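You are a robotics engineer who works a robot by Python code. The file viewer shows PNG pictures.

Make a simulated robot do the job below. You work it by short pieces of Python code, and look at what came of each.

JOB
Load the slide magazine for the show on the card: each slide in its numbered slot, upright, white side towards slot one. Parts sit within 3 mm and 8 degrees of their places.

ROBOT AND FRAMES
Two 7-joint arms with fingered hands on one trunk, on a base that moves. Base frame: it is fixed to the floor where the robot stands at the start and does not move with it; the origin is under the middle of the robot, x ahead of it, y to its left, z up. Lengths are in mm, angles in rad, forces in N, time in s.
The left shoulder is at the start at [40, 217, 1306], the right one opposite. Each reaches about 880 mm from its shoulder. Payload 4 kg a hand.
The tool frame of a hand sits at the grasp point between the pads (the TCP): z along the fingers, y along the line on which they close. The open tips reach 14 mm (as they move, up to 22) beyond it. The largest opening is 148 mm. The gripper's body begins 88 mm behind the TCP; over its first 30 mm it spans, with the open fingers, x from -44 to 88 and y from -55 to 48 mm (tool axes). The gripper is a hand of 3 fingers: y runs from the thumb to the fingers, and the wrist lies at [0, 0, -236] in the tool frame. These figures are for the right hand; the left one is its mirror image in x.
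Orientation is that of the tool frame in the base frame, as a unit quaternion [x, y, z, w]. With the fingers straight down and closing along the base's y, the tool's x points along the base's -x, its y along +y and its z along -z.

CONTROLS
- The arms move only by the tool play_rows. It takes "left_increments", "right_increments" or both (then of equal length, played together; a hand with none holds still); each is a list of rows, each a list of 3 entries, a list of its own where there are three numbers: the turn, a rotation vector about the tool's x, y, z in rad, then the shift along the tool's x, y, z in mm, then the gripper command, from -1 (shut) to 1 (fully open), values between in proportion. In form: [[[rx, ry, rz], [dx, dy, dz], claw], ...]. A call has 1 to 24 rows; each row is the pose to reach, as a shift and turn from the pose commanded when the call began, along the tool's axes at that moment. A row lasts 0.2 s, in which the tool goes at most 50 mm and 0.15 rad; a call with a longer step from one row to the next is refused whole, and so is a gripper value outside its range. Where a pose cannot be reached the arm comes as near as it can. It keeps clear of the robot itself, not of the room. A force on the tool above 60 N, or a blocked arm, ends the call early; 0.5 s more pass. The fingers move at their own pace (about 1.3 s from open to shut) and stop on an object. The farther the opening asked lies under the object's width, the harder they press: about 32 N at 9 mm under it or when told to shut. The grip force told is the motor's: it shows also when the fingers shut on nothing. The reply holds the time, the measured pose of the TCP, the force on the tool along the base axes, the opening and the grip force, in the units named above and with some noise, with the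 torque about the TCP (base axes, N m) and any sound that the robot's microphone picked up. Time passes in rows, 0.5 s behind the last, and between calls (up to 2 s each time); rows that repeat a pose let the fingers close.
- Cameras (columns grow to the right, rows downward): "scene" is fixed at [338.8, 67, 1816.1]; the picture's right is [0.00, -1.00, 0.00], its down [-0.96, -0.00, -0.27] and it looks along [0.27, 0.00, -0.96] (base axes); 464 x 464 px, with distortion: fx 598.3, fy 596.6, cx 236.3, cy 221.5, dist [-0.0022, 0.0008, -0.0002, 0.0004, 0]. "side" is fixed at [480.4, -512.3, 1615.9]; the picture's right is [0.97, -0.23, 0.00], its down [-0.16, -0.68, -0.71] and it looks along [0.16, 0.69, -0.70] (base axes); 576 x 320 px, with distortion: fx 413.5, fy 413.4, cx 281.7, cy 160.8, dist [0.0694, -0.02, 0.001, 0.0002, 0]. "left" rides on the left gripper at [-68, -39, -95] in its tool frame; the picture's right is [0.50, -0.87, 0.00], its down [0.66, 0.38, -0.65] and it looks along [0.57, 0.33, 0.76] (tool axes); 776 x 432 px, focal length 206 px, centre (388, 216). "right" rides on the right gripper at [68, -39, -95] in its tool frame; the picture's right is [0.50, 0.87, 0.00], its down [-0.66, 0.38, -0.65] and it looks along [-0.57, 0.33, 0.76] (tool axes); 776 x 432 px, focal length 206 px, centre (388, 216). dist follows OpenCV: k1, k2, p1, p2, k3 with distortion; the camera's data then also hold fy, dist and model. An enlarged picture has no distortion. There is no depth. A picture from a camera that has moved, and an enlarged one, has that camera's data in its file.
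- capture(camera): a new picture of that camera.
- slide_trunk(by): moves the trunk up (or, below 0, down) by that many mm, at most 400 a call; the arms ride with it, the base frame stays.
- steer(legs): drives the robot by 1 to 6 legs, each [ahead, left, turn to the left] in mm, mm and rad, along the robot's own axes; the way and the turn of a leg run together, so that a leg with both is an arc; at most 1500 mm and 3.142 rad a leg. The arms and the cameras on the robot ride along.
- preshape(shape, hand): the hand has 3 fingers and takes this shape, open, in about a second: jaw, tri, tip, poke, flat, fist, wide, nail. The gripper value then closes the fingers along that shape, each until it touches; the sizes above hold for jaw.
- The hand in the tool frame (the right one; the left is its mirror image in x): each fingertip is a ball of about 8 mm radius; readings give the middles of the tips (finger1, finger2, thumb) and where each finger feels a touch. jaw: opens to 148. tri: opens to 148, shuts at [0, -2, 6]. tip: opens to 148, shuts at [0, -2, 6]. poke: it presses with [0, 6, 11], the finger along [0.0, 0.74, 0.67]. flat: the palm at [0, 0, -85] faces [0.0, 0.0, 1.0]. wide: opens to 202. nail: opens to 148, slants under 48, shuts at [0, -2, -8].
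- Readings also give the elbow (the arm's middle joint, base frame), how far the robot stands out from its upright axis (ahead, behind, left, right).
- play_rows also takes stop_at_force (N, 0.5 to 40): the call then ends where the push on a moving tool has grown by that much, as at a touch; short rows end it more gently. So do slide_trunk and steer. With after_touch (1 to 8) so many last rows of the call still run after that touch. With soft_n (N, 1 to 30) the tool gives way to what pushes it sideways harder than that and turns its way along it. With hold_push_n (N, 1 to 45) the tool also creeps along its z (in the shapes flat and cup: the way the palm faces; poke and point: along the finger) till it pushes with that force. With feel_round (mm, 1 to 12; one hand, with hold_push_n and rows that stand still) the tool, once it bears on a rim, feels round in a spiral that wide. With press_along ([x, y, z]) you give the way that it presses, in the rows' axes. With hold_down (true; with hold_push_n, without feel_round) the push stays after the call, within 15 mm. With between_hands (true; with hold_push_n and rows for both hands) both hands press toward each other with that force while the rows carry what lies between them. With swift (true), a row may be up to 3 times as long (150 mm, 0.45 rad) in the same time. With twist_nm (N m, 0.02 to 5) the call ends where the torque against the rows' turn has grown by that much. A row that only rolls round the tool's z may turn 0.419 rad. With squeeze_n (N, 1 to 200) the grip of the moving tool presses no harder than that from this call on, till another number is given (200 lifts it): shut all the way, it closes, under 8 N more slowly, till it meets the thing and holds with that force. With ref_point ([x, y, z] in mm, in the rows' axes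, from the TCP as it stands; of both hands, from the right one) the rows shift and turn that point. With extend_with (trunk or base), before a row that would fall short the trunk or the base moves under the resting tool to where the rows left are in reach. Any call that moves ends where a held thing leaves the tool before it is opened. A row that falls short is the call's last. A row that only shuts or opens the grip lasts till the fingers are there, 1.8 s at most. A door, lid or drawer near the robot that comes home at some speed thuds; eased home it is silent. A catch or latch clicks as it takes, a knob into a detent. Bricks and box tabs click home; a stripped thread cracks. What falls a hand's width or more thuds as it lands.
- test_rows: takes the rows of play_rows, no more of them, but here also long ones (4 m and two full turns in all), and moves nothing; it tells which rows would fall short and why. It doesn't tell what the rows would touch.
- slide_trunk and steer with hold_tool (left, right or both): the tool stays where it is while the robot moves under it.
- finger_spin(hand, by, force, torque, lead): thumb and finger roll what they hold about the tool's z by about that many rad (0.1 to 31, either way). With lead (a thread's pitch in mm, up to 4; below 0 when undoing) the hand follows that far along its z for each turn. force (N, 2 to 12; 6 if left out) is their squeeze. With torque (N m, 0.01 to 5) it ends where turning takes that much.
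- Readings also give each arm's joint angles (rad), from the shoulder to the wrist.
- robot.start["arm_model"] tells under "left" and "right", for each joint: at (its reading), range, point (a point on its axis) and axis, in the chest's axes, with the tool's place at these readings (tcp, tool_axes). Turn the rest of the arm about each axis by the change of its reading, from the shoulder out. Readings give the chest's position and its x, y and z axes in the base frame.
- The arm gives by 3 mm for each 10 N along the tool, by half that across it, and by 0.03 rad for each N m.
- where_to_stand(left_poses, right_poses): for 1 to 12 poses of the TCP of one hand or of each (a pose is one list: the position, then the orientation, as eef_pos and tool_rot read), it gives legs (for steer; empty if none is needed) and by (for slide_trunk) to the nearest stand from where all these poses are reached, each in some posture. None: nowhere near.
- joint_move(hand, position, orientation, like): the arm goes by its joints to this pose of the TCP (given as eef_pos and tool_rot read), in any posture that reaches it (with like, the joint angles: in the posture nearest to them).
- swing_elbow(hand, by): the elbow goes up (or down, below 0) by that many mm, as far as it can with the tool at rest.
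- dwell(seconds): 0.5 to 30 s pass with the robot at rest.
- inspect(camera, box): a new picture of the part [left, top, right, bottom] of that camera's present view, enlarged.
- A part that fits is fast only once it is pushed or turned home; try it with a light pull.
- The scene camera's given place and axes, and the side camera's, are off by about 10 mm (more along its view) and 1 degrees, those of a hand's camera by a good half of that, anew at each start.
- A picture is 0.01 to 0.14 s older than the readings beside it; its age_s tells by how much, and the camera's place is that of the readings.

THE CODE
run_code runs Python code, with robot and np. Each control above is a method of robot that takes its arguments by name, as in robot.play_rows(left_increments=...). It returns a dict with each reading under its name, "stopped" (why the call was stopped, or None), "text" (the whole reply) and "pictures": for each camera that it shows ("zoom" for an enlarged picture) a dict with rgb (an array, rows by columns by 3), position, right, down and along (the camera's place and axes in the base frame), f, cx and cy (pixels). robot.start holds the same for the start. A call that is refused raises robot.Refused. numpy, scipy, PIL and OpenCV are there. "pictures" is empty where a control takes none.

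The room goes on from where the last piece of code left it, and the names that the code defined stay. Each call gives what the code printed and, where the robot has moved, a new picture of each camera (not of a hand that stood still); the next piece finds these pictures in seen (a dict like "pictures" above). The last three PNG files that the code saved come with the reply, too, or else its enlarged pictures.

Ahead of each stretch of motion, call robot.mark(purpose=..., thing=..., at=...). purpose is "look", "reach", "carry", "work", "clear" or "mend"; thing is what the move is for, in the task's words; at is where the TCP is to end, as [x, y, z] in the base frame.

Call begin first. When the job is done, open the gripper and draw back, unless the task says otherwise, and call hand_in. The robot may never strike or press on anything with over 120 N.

Request:
begin()

```text
The code runs in /workdir/runs/start0.
clock: 0.0
left_eef_pos: [407.6, 198.0, 1208.4]
left_tool_rot: [0.001, 1.0, 0.0, 0.0]
left_contact_force: [0.6, -0.5, 0.1]
left_moment: [0.03, 0.01, 0.02]
left_opening: 147.8
left_finger_force: 0.1
left_shape: jaw
left_fingertips: [[-71.4, 41.8, 6.3], [71.3, 41.9, 5.8], [0.9, -81.6, 6.0]]
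left_joint angles: [1.852, 0.761, -1.417, 2.101, -2.011, 2.206, -0.963]
left_elbow: [312.2, 442.6, 1389.9]
right_eef_pos: [437.4, -117.5, 1250.1]
right_tool_rot: [0.0, 1.0, -0.002, 0.001]
right_contact_force: [0.1, -0.3, -0.3]
right_moment: [-0.01, 0.02, 0.02]
right_opening: 148.1
right_finger_force: 0.1
right_shape: jaw
right_fingertips: [[70.6, 41.5, 5.7], [-70.9, 40.6, 5.4], [0.5, -82.9, 6.3]]
right_joint angles: [1.937, 0.579, -1.452, 1.904, -1.95, 2.183, 2.187]
right_elbow: [339.5, -389.8, 1424.3]
trunk travel left (down, up): [-475.0, 31.0]
robot x, y, heading: [2.8, 0.7, -0.004]
stands out: [520.0, 276.0, 528.0, 442.0]
chest position: [16.7, 11.7, 1306.3]
chest axes: [[0.9999, -0.0001, -0.0134], [0.0, 1.0, -0.0093], [0.0134, 0.0093, 0.9999]]
at 0 s; pictures: scene, right, left, side
```

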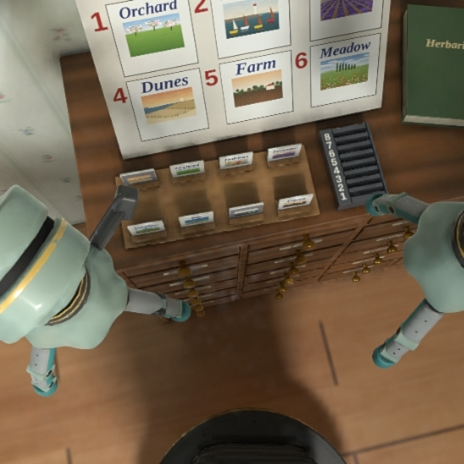

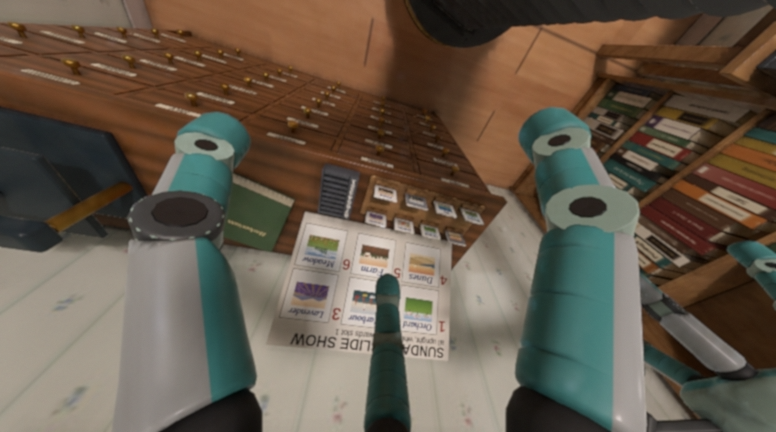

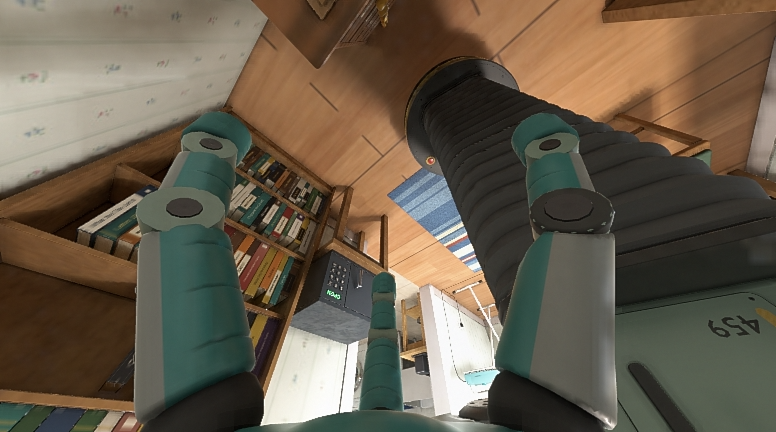

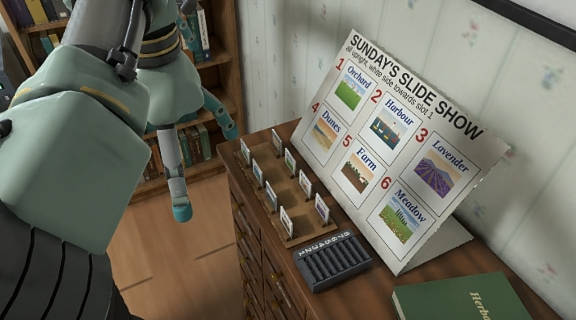

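```python
from PIL import Image
import os
print(os.getcwd())
print(robot.start.keys())
def save(r,name,key='zoom'):
    p=r['pictures'][key]
    Image.fromarray(p['rgb']).save(name)
    return p
z1=save(robot.inspect(camera='scene',box=[110,130,230,250]),'z1.png')
z2=save(robot.inspect(camera='scene',box=[210,120,330,240]),'z2.png')
z3=save(robot.inspect(camera='scene',box=[300,110,410,220]),'z3.png')
for k,v in z1.items():
    print(k, v if k!='rgb' else v.shape)
for c,p in robot.start['pictures'].items():
    print(c,{k:v for k,v in p.items() if k!='rgb'})
print(robot.start['arm_model'])
```

```text
/workdir/runs/start0
dict_keys(['stopped', 'text', 'clock', 'left_eef_pos', 'left_tool_rot', 'left_contact_force', 'left_moment', 'left_opening', 'left_finger_force', 'left_shape', 'left_fingertips', 'left_joint angles', 'left_elbow', 'right_eef_pos', 'right_tool_rot', 'right_contact_force', 'right_moment', 'right_opening', 'right_finger_force', 'right_shape', 'right_fingertips', 'right_joint angles', 'right_elbow', 'trunk travel left (down, up)', 'robot x, y, heading', 'stands out', 'chest position', 'chest axes', 'pictures', 'arm_model'])
position [ 338.8   67.  1816.1]
right [ 0.0017 -1.      0.    ]
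down [-0.9625 -0.0016 -0.2714]
along [ 2.714e-01  5.000e-04 -9.625e-01]
f 2307.4
cx 487.6
cy 353.7
age_s 0.048
rgb (464, 464, 3)
scene {'position': array([ 338.8,   67. , 1816.1]), 'right': array([ 0.0017, -1.    ,  0.    ]), 'down': array([-0.9625, -0.0016, -0.2714]), 'along': array([ 2.714e-01,  5.000e-04, -9.625e-01]), 'f': 598.3, 'cx': 236.3, 'cy': 221.5, 'fy': 596.6, 'dist': array([-0.0022,  0.0008, -0.0002,  0.0004,  0.    ]), 'model': 'radial', 'age_s': 0.048}
right {'position': array([ 368.5, -156.3, 1344. ]), 'right': array([-0.5004,  0.8658, -0.0035]), 'down': array([0.6548, 0.381 , 0.6528]), 'along': array([ 0.5665,  0.3244, -0.7575]), 'f': 206.1, 'cx': 388.0, 'cy': 216.0, 'age_s': 0.027}
left {'position': array([ 474.9,  160.4, 1304.3]), 'right': array([-5.002e-01, -8.659e-01,  1.000e-04]), 'down': array([-0.656 ,  0.3789,  0.6528]), 'along': array([-0.5653,  0.3265, -0.7575]), 'f': 206.1, 'cx': 388.0, 'cy': 216.0, 'age_s': 0.018}
side {'position': array([ 480.4, -512.3, 1615.9]), 'right': array([ 0.9729, -0.2311,  0.    ]), 'down': array([-0.1622, -0.6829, -0.7123]), 'along': array([ 0.1646,  0.693 , -0.7019]), 'f': 413.5, 'cx': 281.7, 'cy': 160.8, 'fy': 413.4, 'dist': array([ 0.0694, -0.02  ,  0.001 ,  0.0002,  0.    ]), 'model': 'radial', 'age_s': 0.023}
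{'left': {'at': [1.85145, 0.76114, -1.41703, 2.10068, -2.00992, 2.20575, -0.9636], 'range': [[-1.15192, 2.96706], [-0.40143, 2.56563], [-2.56563, 2.56563], [0.03491, 2.51327], [-2.86234, 2.86234], [-2.86234, 2.86234], [-3.00197, 3.00197]], 'point': [[22.5, 134.2, 1.3], [22.5, 204.4, 1.9], [98.4, 279.7, 25.6], [293.8, 434.0, 91.1], [336.5, 354.9, 118.0], [369.5, 172.1, 152.3], [371.0, 173.1, 97.3]], 'axis': [[0.0001, -1.0, -0.0093], [-0.2898, -0.009, 0.957], [-0.6929, -0.6878, -0.2163], [0.3875, -0.1023, -0.9162], [-0.1744, 0.9678, -0.1818], [0.4796, 0.7021, 0.5263], [-0.0273, -0.0183, 0.9995]], 'slides': [False, False, False, False, False, False, False], 'tcp': [375.9, 176.4, -83.3], 'tool_axes': [[-0.9996, -0.0004, -0.0273], [-0.0009, 0.9998, 0.0182], [0.0273, 0.0183, -0.9995]]}, 'right': {'at': [1.93679, 0.57858, -1.45176, 1.90503, -1.95023, 2.18411, 2.18602], 'range': [[-1.15192, 2.96706], [-0.40143, 2.56563], [-2.56563, 2.56563], [0.03491, 2.51327], [-2.86234, 2.86234], [-2.86234, 2.86234], [-3.00197, 3.00197]], 'point': [[22.5, -158.6, -1.4], [22.5, -228.7, -2.1], [107.7, -288.9, 31.3], [320.4, -404.5, 118.9], [363.0, -326.4, 148.6], [396.9, -144.5, 186.7], [398.5, -143.7, 131.7]], 'axis': [[0.0001, -1.0, -0.0093], [0.3704, 0.0087, -0.9288], [0.7777, -0.5496, 0.305], [-0.4281, -0.1078, 0.8973], [0.1797, 0.9629, 0.2015], [-0.4852, 0.7152, -0.503], [0.0281, 0.0154, -0.9995]], 'slides': [False, False, False, False, False, False, False], 'tcp': [403.6, -140.9, -48.9], 'tool_axes': [[-0.9996, 0.0009, -0.0281], [0.0005, 0.9999, 0.0154], [0.0281, 0.0154, -0.9995]]}}
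at 0 s; pictures: z1.png, z2.png, z3.png
```

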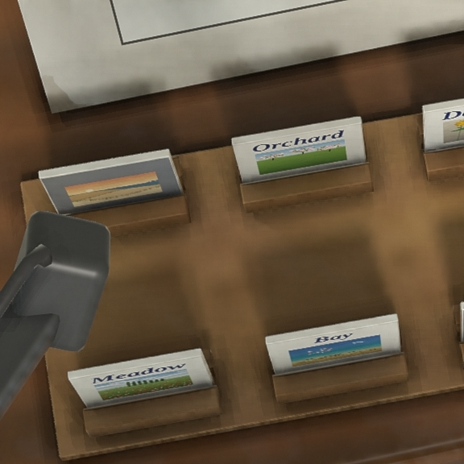

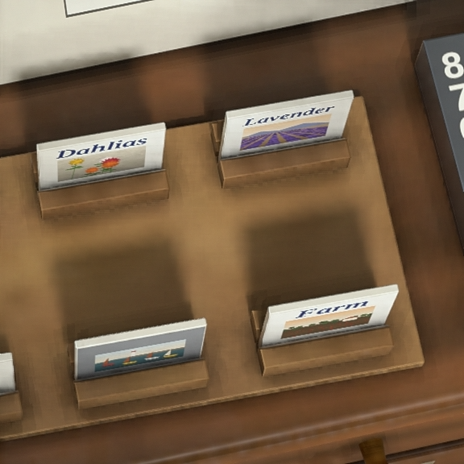

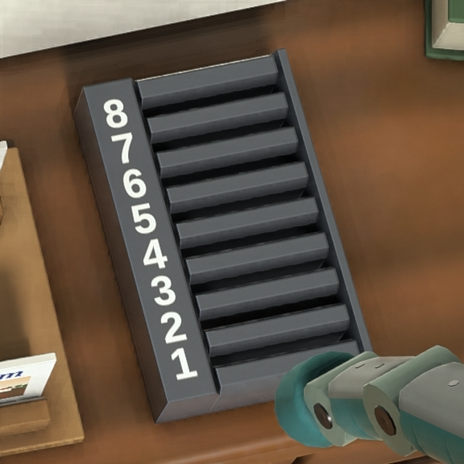

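```python
s1=save(robot.inspect(camera='side',box=[280,20,520,290]),'z1.png')
s2=save(robot.inspect(camera='side',box=[225,120,345,255]),'z2.png')
s3=save(robot.inspect(camera='side',box=[280,215,390,305]),'z3.png')
for s in (s1,s2,s3): print({k:(v if k!='rgb' else v.shape) for k,v in s.items()})
```

```text
{'position': array([ 480.4, -512.3, 1615.9]), 'right': array([ 0.9729, -0.2311,  0.    ]), 'down': array([-0.1622, -0.6829, -0.7123]), 'along': array([ 0.1646,  0.693 , -0.7019]), 'f': 493.4, 'cx': 231.7, 'cy': 166.9, 'age_s': 0.023, 'rgb': (320, 576, 3)}
{'position': array([ 480.4, -512.3, 1615.9]), 'right': array([ 0.9729, -0.2311,  0.    ]), 'down': array([-0.1622, -0.6829, -0.7123]), 'along': array([ 0.1646,  0.693 , -0.7019]), 'f': 983.0, 'cx': 280.2, 'cy': 96.9, 'age_s': 0.023, 'rgb': (320, 576, 3)}
{'position': array([ 480.4, -512.3, 1615.9]), 'right': array([ 0.9729, -0.2311,  0.    ]), 'down': array([-0.1622, -0.6829, -0.7123]), 'along': array([ 0.1646,  0.693 , -0.7019]), 'f': 1485.1, 'cx': 97.7, 'cy': -193.5, 'age_s': 0.023, 'rgb': (320, 576, 3)}
at 0 s; pictures: z1.png, z2.png, z3.png
```

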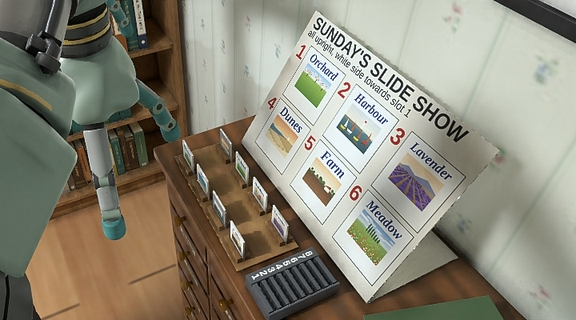

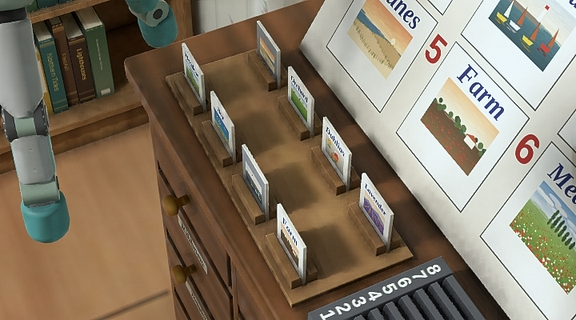

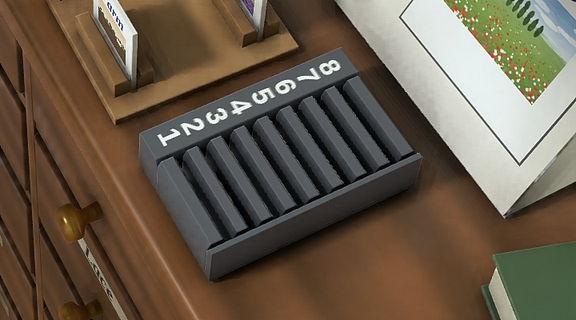

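```python
def zoom(cam,box,name=None,scale=2):
    r=robot.inspect(camera=cam,box=box)
    p=r['pictures']['zoom']
    if name:
        im=Image.fromarray(p['rgb'])
        im=im.resize((int(im.width*scale),int(im.height*scale)),Image.LANCZOS)
        im.save(name)
    return p
a=zoom('scene',[112,150,172,210],'z1.png')
b=zoom('scene',[220,180,280,240],'z2.png')
c=zoom('scene',[110,0,300,150],'z3.png')
for s in (a,b,c): print({k:(v if k!='rgb' else v.shape) for k,v in s.items()})
```

```text
{'position': array([ 338.8,   67. , 1816.1]), 'right': array([ 0.0017, -1.    ,  0.    ]), 'down': array([-0.9625, -0.0016, -0.2714]), 'along': array([ 2.714e-01,  5.000e-04, -9.625e-01]), 'f': 4611.6, 'cx': 958.6, 'cy': 552.8, 'age_s': 0.048, 'rgb': (464, 464, 3)}
{'position': array([ 338.8,   67. , 1816.1]), 'right': array([ 0.0017, -1.    ,  0.    ]), 'down': array([-0.9625, -0.0016, -0.2714]), 'along': array([ 2.714e-01,  5.000e-04, -9.625e-01]), 'f': 4611.6, 'cx': 126.4, 'cy': 320.8, 'age_s': 0.048, 'rgb': (464, 464, 3)}
{'position': array([ 338.8,   67. , 1816.1]), 'right': array([ 0.0017, -1.    ,  0.    ]), 'down': array([-0.9625, -0.0016, -0.2714]), 'along': array([ 2.714e-01,  5.000e-04, -9.625e-01]), 'f': 1460.4, 'cx': 308.5, 'cy': 590.5, 'age_s': 0.048, 'rgb': (464, 464, 3)}
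at 0 s; pictures: z1.png, z2.png, z3.png
```

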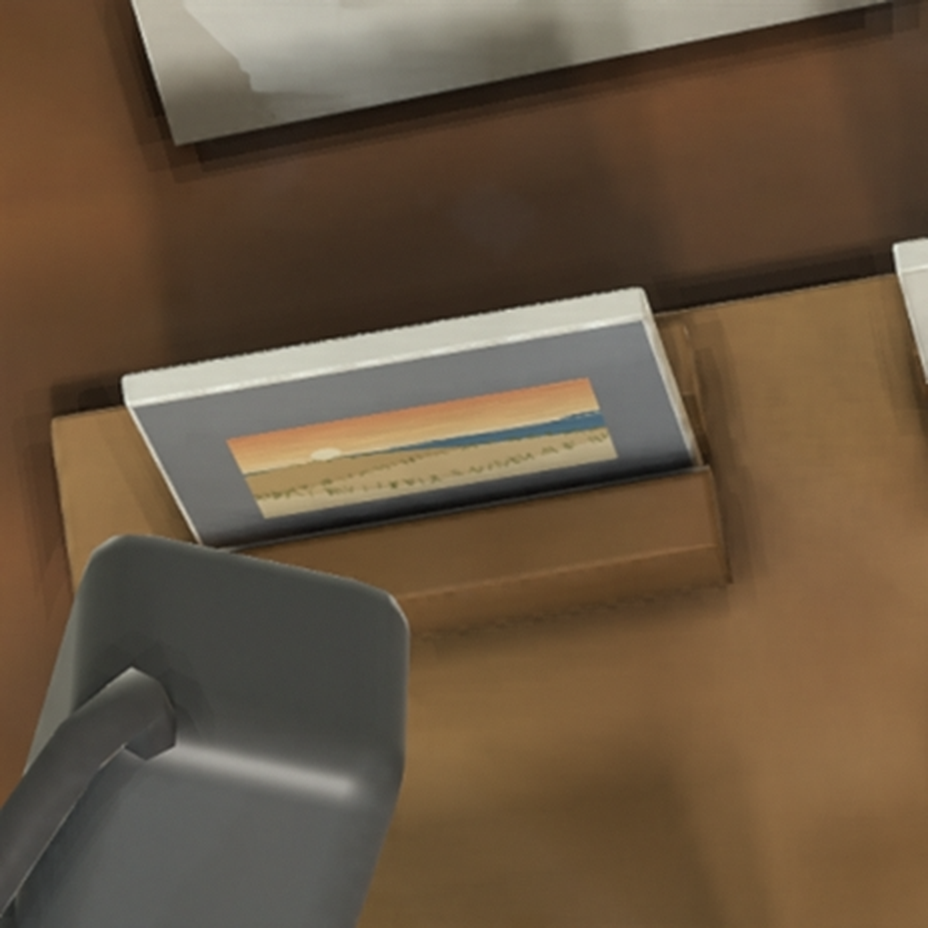

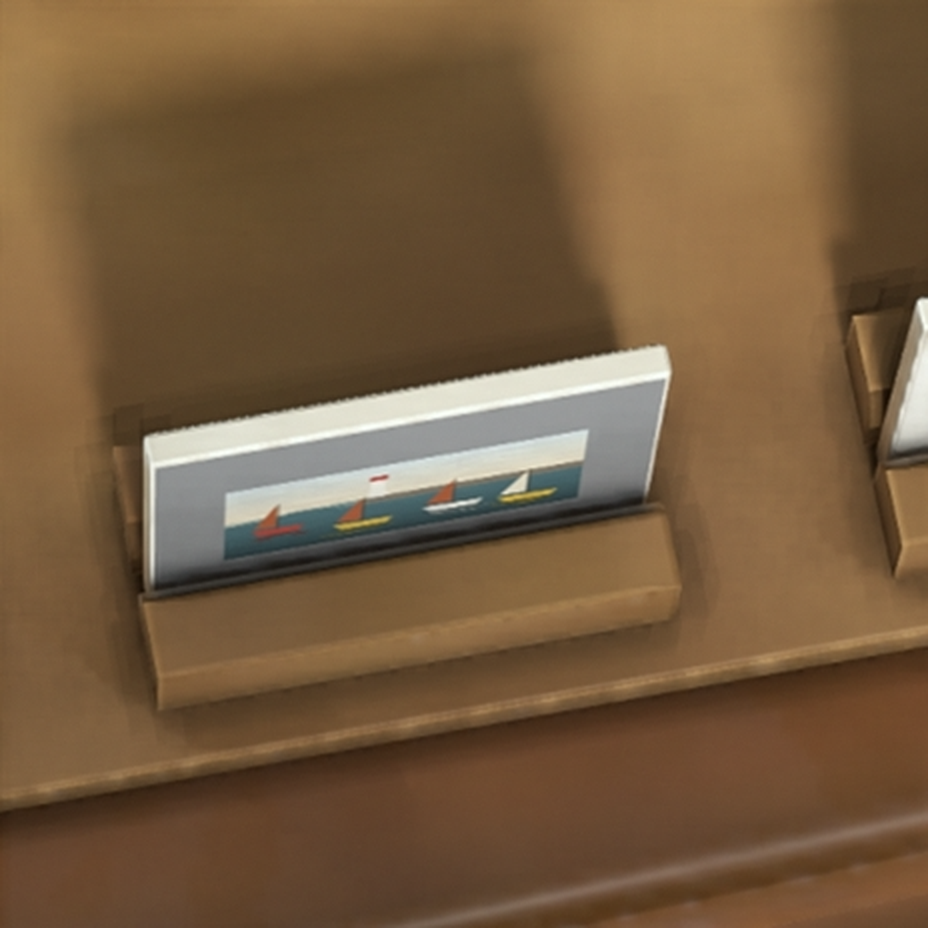

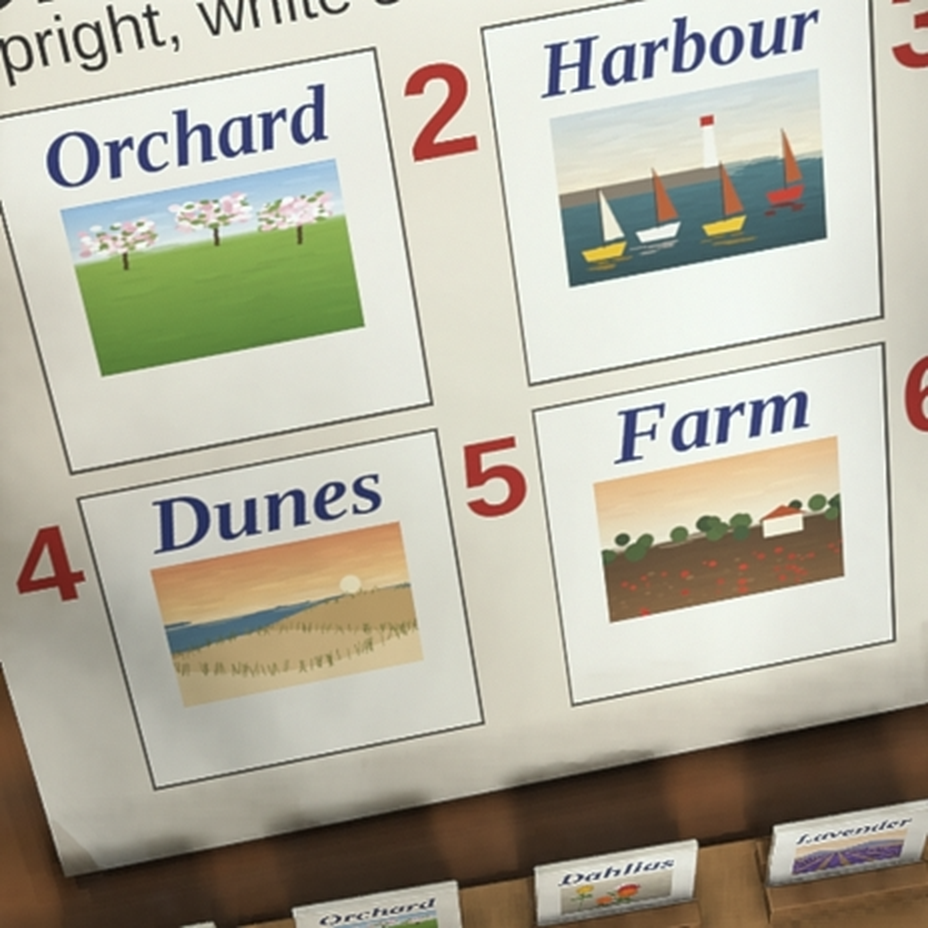

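```python
Z={}
Z['dunes']=a; Z['harbour']=b
Z['orchard']=zoom('scene',[158,140,218,200],'z1.png')
Z['meadow']=zoom('scene',[118,200,178,260],'z2.png')
Z['farm']=zoom('scene',[266,175,326,235],'z3.png')
for k,s in Z.items(): print(k,{k:(v if k!='rgb' else v.shape) for k,v in s.items() if k in('f','cx','cy')})
```

```text
dunes {'f': 4611.6, 'cx': 958.6, 'cy': 552.8}
harbour {'f': 4611.6, 'cx': 126.4, 'cy': 320.8}
orchard {'f': 4611.6, 'cx': 604.4, 'cy': 629.9}
meadow {'f': 4611.6, 'cx': 912.8, 'cy': 165.9}
farm {'f': 4611.6, 'cx': -228.2, 'cy': 359.3}
at 0 s; pictures: z1.png, z2.png, z3.png
```

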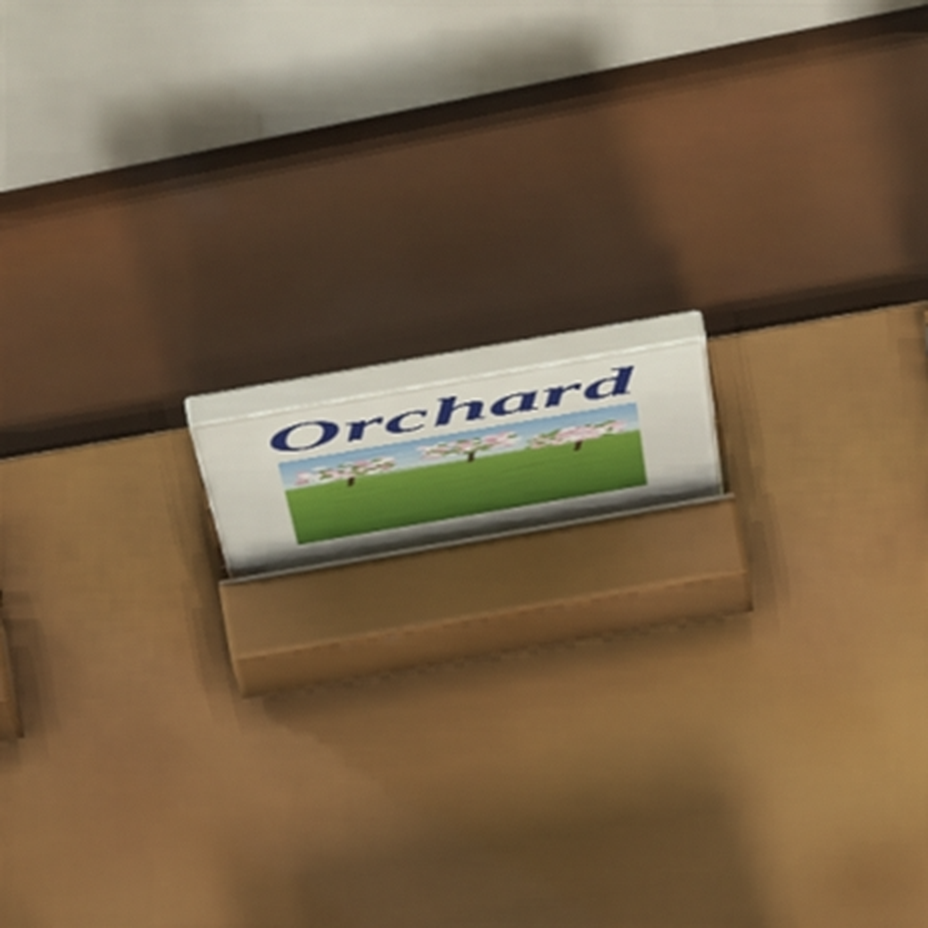

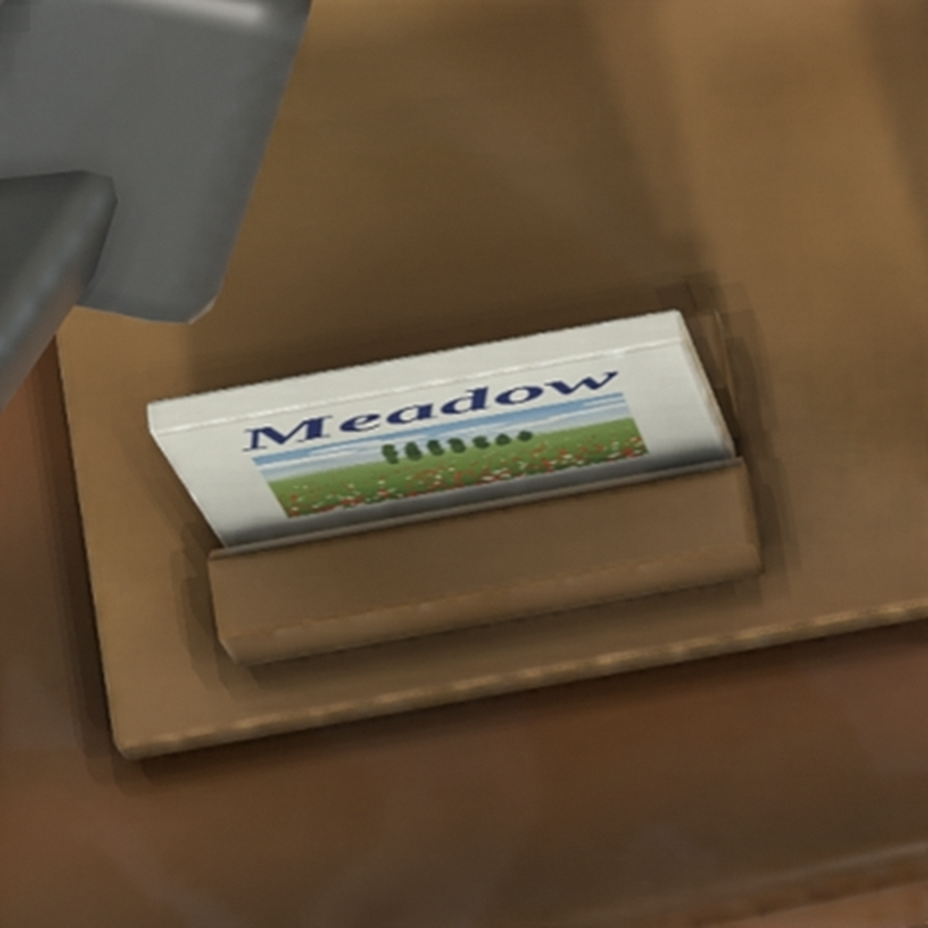

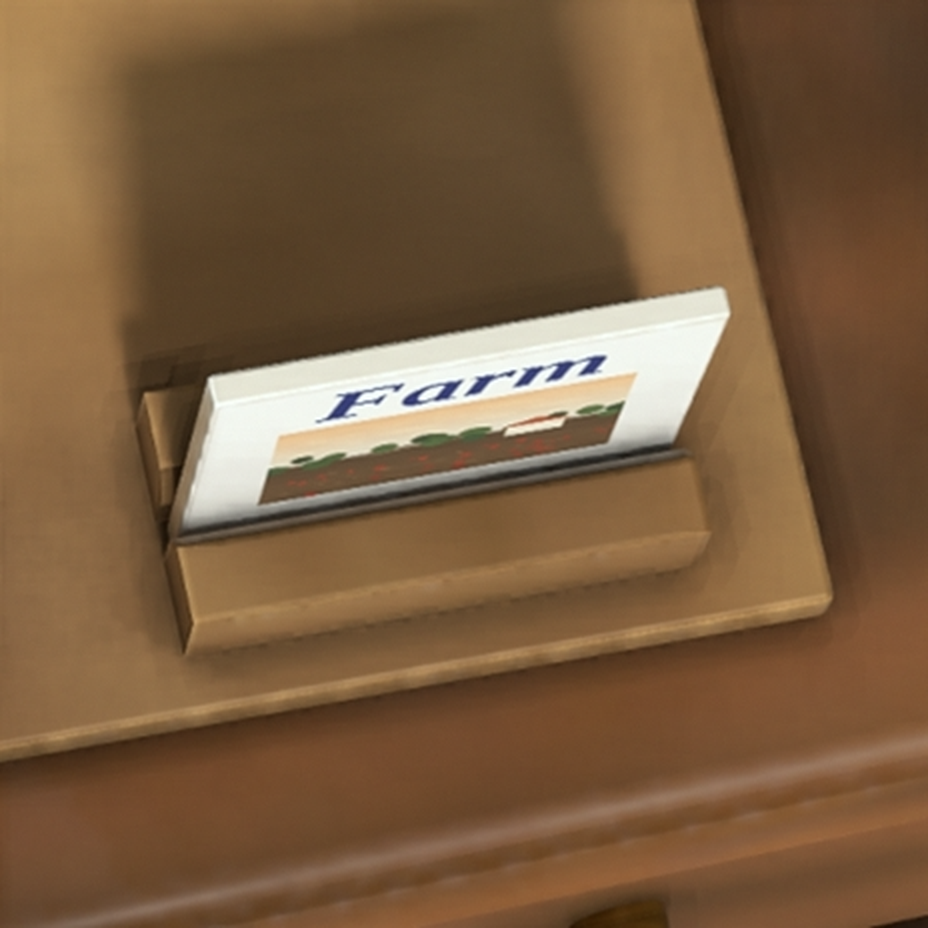

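```python
Z['lav']=zoom('scene',[256,125,316,185],'z1.png')
Z['magA']=zoom('scene',[315,115,380,180],'z2.png')
Z['magB']=zoom('scene',[326,152,391,217],'z3.png')
for k,s in Z.items(): print(k,{k:(v if k!='rgb' else v.shape) for k,v in s.items() if k in('f','cx','cy')})
```

```text
dunes {'f': 4611.6, 'cx': 958.6, 'cy': 552.8}
harbour {'f': 4611.6, 'cx': 126.4, 'cy': 320.8}
orchard {'f': 4611.6, 'cx': 604.4, 'cy': 629.9}
meadow {'f': 4611.6, 'cx': 912.8, 'cy': 165.9}
farm {'f': 4611.6, 'cx': -228.2, 'cy': 359.3}
lav {'f': 4618.1, 'cx': -151.6, 'cy': 746.7}
magA {'f': 4263.3, 'cx': -560.1, 'cy': 760.5}
magB {'f': 4257.8, 'cx': -637.5, 'cy': 495.9}
at 0 s; pictures: z1.png, z2.png, z3.png
```

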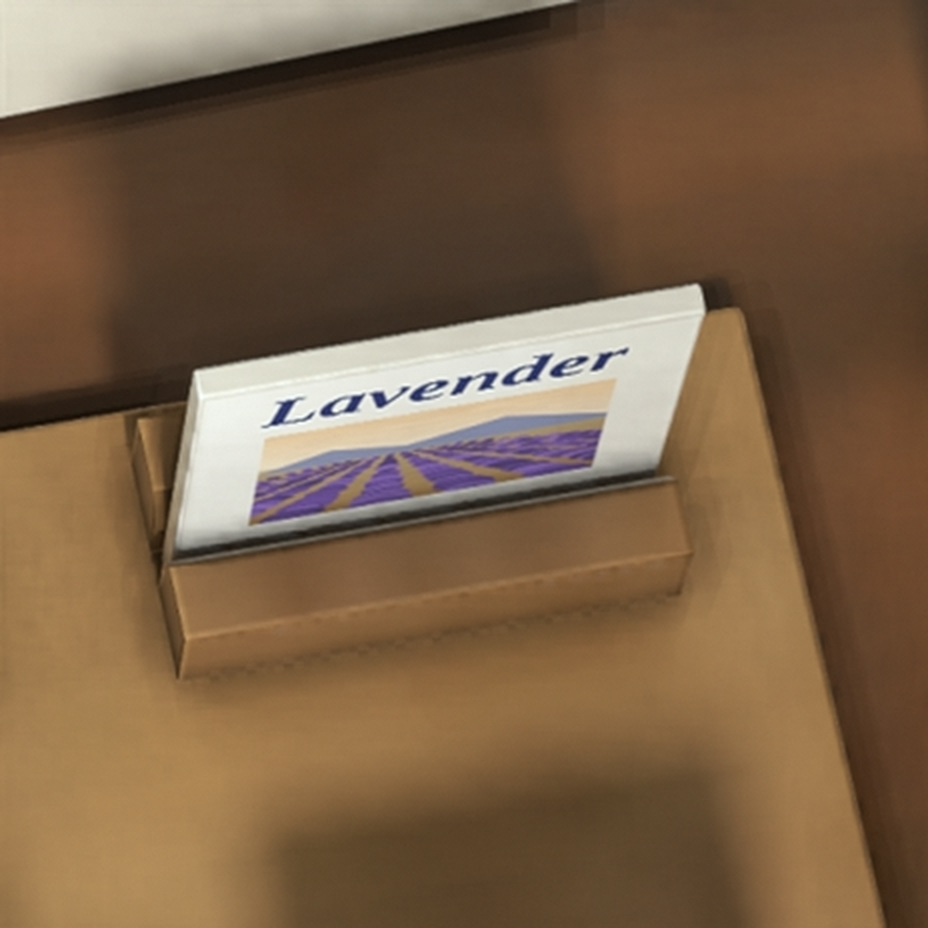

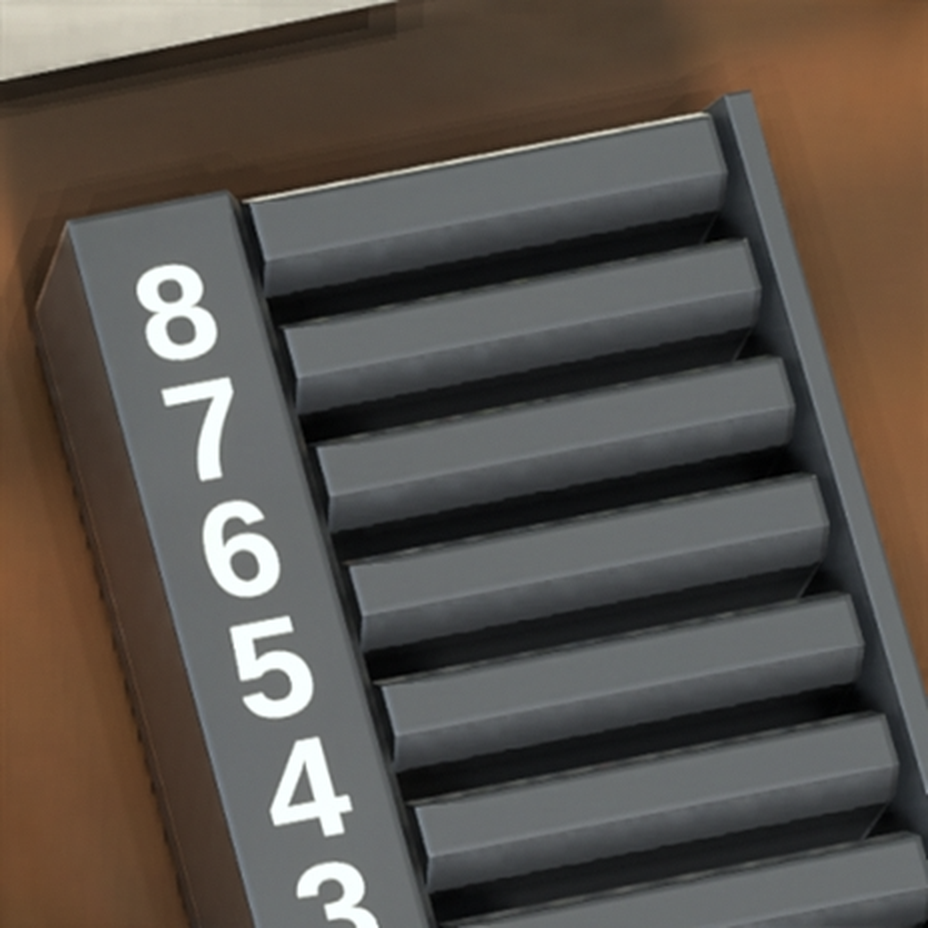

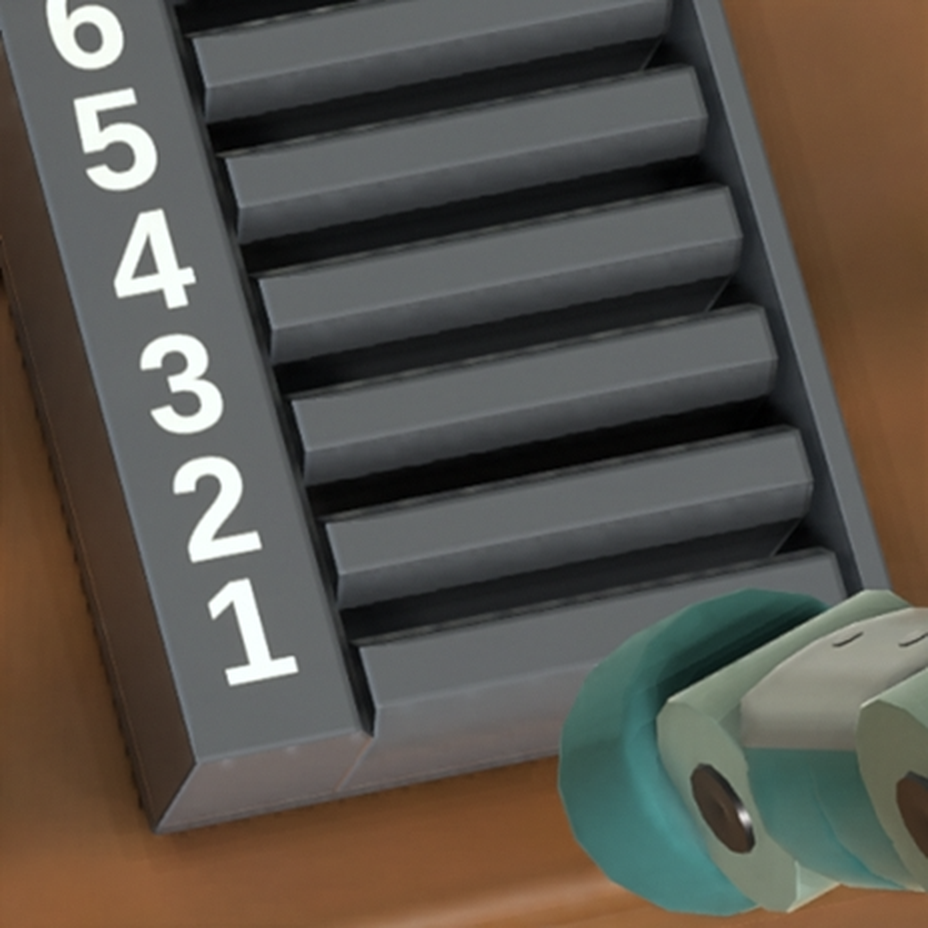

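```python
Z['sA']=zoom('side',[215,125,311,178],'z1.png')
Z['sB']=zoom('side',[255,188,355,250],'z2.png')
Z['sC']=zoom('side',[282,228,392,296],'z3.png')
for k,s in Z.items(): print(k,{k:(v if k!='rgb' else v.shape) for k,v in s.items() if k in('f','cx','cy')})
```

```text
dunes {'f': 4611.6, 'cx': 958.6, 'cy': 552.8}
harbour {'f': 4611.6, 'cx': 126.4, 'cy': 320.8}
orchard {'f': 4611.6, 'cx': 604.4, 'cy': 629.9}
meadow {'f': 4611.6, 'cx': 912.8, 'cy': 165.9}
farm {'f': 4611.6, 'cx': -228.2, 'cy': 359.3}
lav {'f': 4618.1, 'cx': -151.6, 'cy': 746.7}
magA {'f': 4263.3, 'cx': -560.1, 'cy': 760.5}
magB {'f': 4257.8, 'cx': -637.5, 'cy': 495.9}
sA {'f': 2483.4, 'cx': 399.7, 'cy': 215.7}
sB {'f': 2142.0, 'cx': 167.7, 'cy': -140.4}
sC {'f': 1963.7, 'cx': 27.1, 'cy': -317.1}
at 0 s; pictures: z1.png, z2.png, z3.png
```

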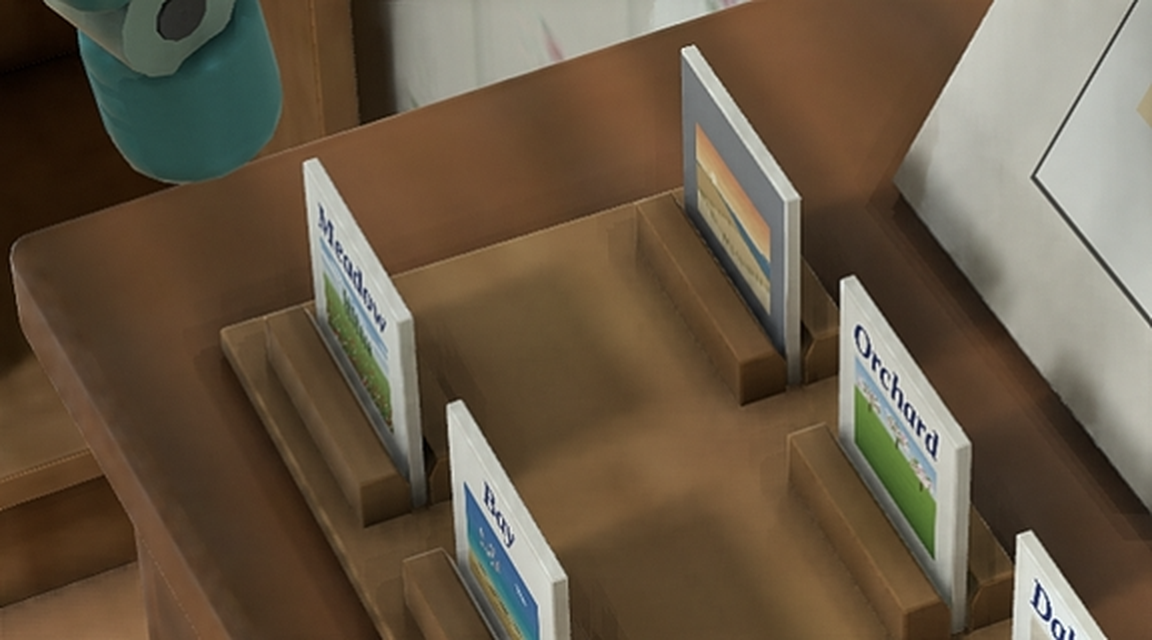

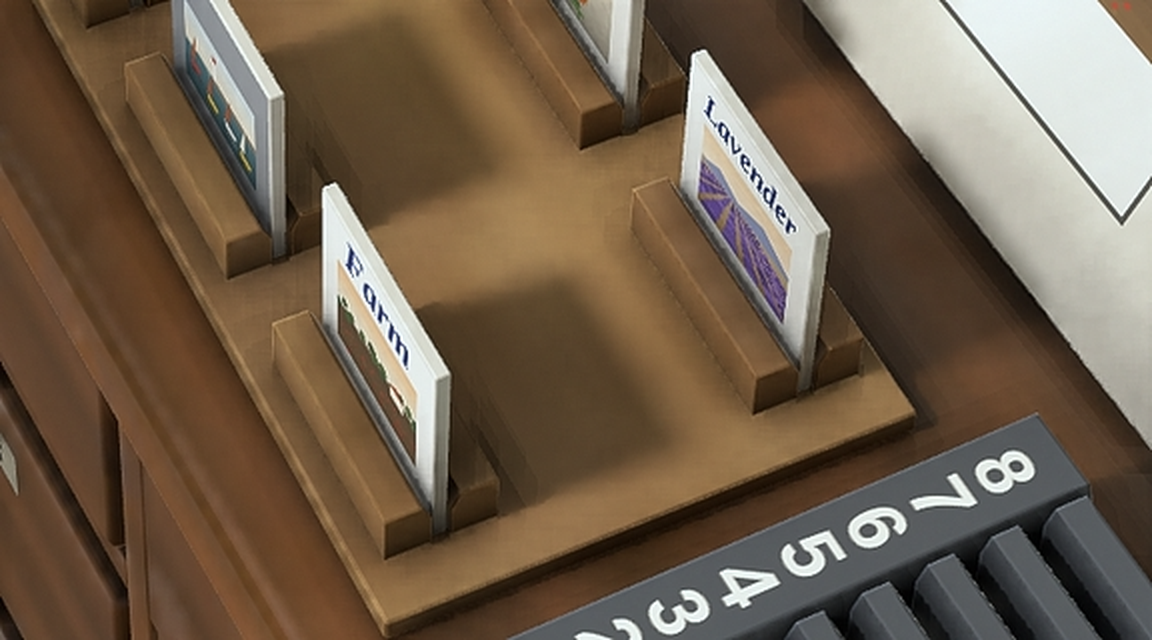

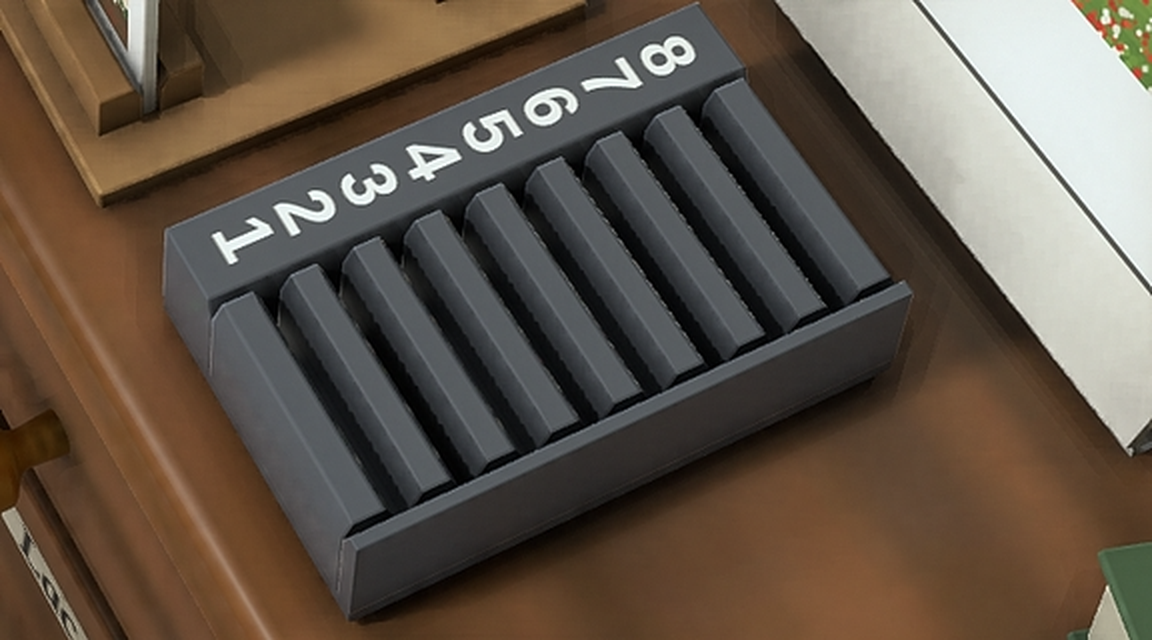

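```python
from scipy.spatial.transform import Rotation as Rot
from scipy.optimize import least_squares
np.set_printoptions(precision=2,suppress=True,linewidth=150)
def ray(p,u,v,s=2):
    x=(u/s-p['cx'])/p['f']; y=(v/s-p['cy'])/p['f']
    d=np.array(p['right'])*x+np.array(p['down'])*y+np.array(p['along'])
    return np.array(p['position'],float),d/np.linalg.norm(d)
def tri(rays):
    A=np.zeros((3,3));b=np.zeros(3)
    for o,d in rays:
        M=np.eye(3)-np.outer(d,d);A+=M;b+=M@o
    P=np.linalg.solve(A,b)
    return P,[np.linalg.norm((np.eye(3)-np.outer(d,d))@(P-o)) for o,d in rays]
obs={
'dunes_BL':[('dunes',122,377),('sA',694,45)],'dunes_BR':[('dunes',642,288),('sA',801,197)],'dunes_FR':[('dunes',647,319),('sA',788,201)],'dunes_FL':[('dunes',129,406),('sA',682,49)],
'orchard_BL':[('orchard',185,399),('sA',854,276)],'orchard_BR':[('orchard',700,311),('sA',971,443)],'orchard_FR':[('orchard',705,337),('sA',957,448)],'orchard_FL':[('orchard',190,425),('sA',840,280)],
'meadow_BL':[('meadow',148,404),('sA',316,158)],'meadow_BR':[('meadow',680,310),('sA',413,318)],'meadow_FR':[('meadow',686,340),('sA',399,322)],'meadow_FL':[('meadow',153,433),('sA',303,162)],
'farm_BL':[('farm',208,377),('sB',335,182)],'farm_BR':[('farm',724,287),('sB',450,375)],'farm_FR':[('farm',730,315),('sB',437,379)],'farm_FL':[('farm',214,405),('sB',322,186)],
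'lav_BL':[('lav',193,371),('sB',705,49)],'lav_BR':[('lav',699,284),('sB',830,230)],'lav_FR':[('lav',705,311),('sB',817,235)],'lav_FL':[('lav',199,397),('sB',692,53)],
'harbour_BR':[('harbour',666,346),('sB',285,95)],'harbour_FR':[('harbour',671,375),('sB',272,99)],
'strip_BL':[('magA',68,222),('sC',697,3)],'strip_BR':[('magA',230,191),('sC',745,68)],
'strip_FL':[('magB',197,763),('sC',167,229)],'strip_FR':[('magB',362,732),('sC',210,301)],
'mag_botFL':[('magB',157,832),('sC',163,295)],
'wall_BO':[('magA',750,91),('sC',912,292)],'wall_BI':[('magA',725,95),('sC',903,281)],
'board_FR':[('farm',831,596),('sB',385,625)],'board_BR':[('lav',741,308),('sB',914,413)],
'board_FL':[('meadow',118,745),('sA',221,330)],
'card_BL':[('dunes',176,144),('sA',895,183)],
'farmblk_topFR':[('farm',710,531),('sB',383,526)],'farmblk_botFR':[('farm',700,565),('sB',386,558)],
}
P0={}
for k,o in obs.items():
    P,e=tri([ray(Z[n],u,v) for n,u,v in o]);P0[k]=P
    print(k,P,np.array(e))
```

```text
dunes_BL [643.53 241.11 970.55] [6.76 6.76]
dunes_BR [653.34 191.05 970.69] [6.22 6.22]
dunes_FR [650.41 190.49 970.57] [6. 6.]
dunes_FL [640.72 240.29 970.59] [6.58 6.58]
orchard_BL [657.96 166.73 970.58] [6.17 6.17]
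orchard_BR [667.52 116.69 971.17] [5.69 5.69]
orchard_FR [664.77 116.14 971.06] [5.76 5.76]
orchard_FL [655.12 166.12 970.74] [6.25 6.25]
meadow_BL [563.64 225.8  969.11] [6.42 6.42]
meadow_BR [573.54 175.7  969.2 ] [5.88 5.88]
meadow_FR [570.64 175.02 969.33] [5.78 5.78]
meadow_FL [560.88 225.2  969.08] [6.34 6.34]
farm_BL [606.88   2.94 970.05] [4.59 4.59]
farm_BR [616.63 -46.94 969.84] [4.13 4.13]
farm_FR [613.9  -47.4  969.95] [3.99 3.99]
farm_FL [604.1    2.43 970.17] [4.52 4.52]
lav_BL [686.58  18.36 971.24] [4.91 4.91]
lav_BR [696.12 -31.51 971.53] [4.58 4.58]
lav_FR [693.33 -32.04 971.43] [4.55 4.55]
lav_FL [683.73  17.81 971.42] [4.94 4.94]
harbour_BR [602.42  27.13 969.52] [4.55 4.55]
harbour_FR [599.6   26.68 969.5 ] [4.46 4.46]
strip_BL [729.18 -64.19 945.48] [4.52 4.52]
strip_BR [732.95 -82.21 945.73] [4.41 4.41]
strip_FL [606.99 -90.86 943.12] [3.63 3.63]
strip_FR [ 610.86 -108.74  942.87] [3.36 3.36]
mag_botFL [606.72 -90.54 918.55] [3.6 3.6]
wall_BO [ 745.46 -140.35  946.16] [3.92 3.92]
wall_BI [ 744.84 -137.55  946.14] [4.05 4.05]
board_FR [600.72 -63.81 917.79] [4.41 4.41]
board_BR [714.88 -41.74 920.83] [4.86 4.86]
board_FL [542.37 236.74 917.04] [6.63 6.63]
card_BL [687.96 247.59 918.83] [7.09 7.09]
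farmblk_topFR [603.67 -50.1  930.34] [4.5 4.5]
farmblk_botFR [603.86 -50.33 919.53] [4.01 4.01]
at 0 s; pictures: none, as the robot has not moved
```

```python
Z['r0A']=zoom('right',[305,155,435,235],'z1.png',scale=2)
Z['r0B']=zoom('right',[380,175,510,255],'z2.png',scale=2)
Z['hand']=zoom('side',[90,0,260,230],'z3.png',scale=2)
print({k:(v if k!='rgb' else v.shape) for k,v in Z['r0A'].items()})
```

```text
{'position': array([ 368.5, -156.3, 1344. ]), 'right': array([-0.5 ,  0.87, -0.  ]), 'down': array([0.65, 0.38, 0.65]), 'along': array([ 0.57,  0.32, -0.76]), 'f': 1113.0, 'cx': 485.2, 'cy': 329.4, 'age_s': 0.027, 'rgb': (432, 776, 3)}
at 0 s; pictures: z1.png, z2.png, z3.png
```

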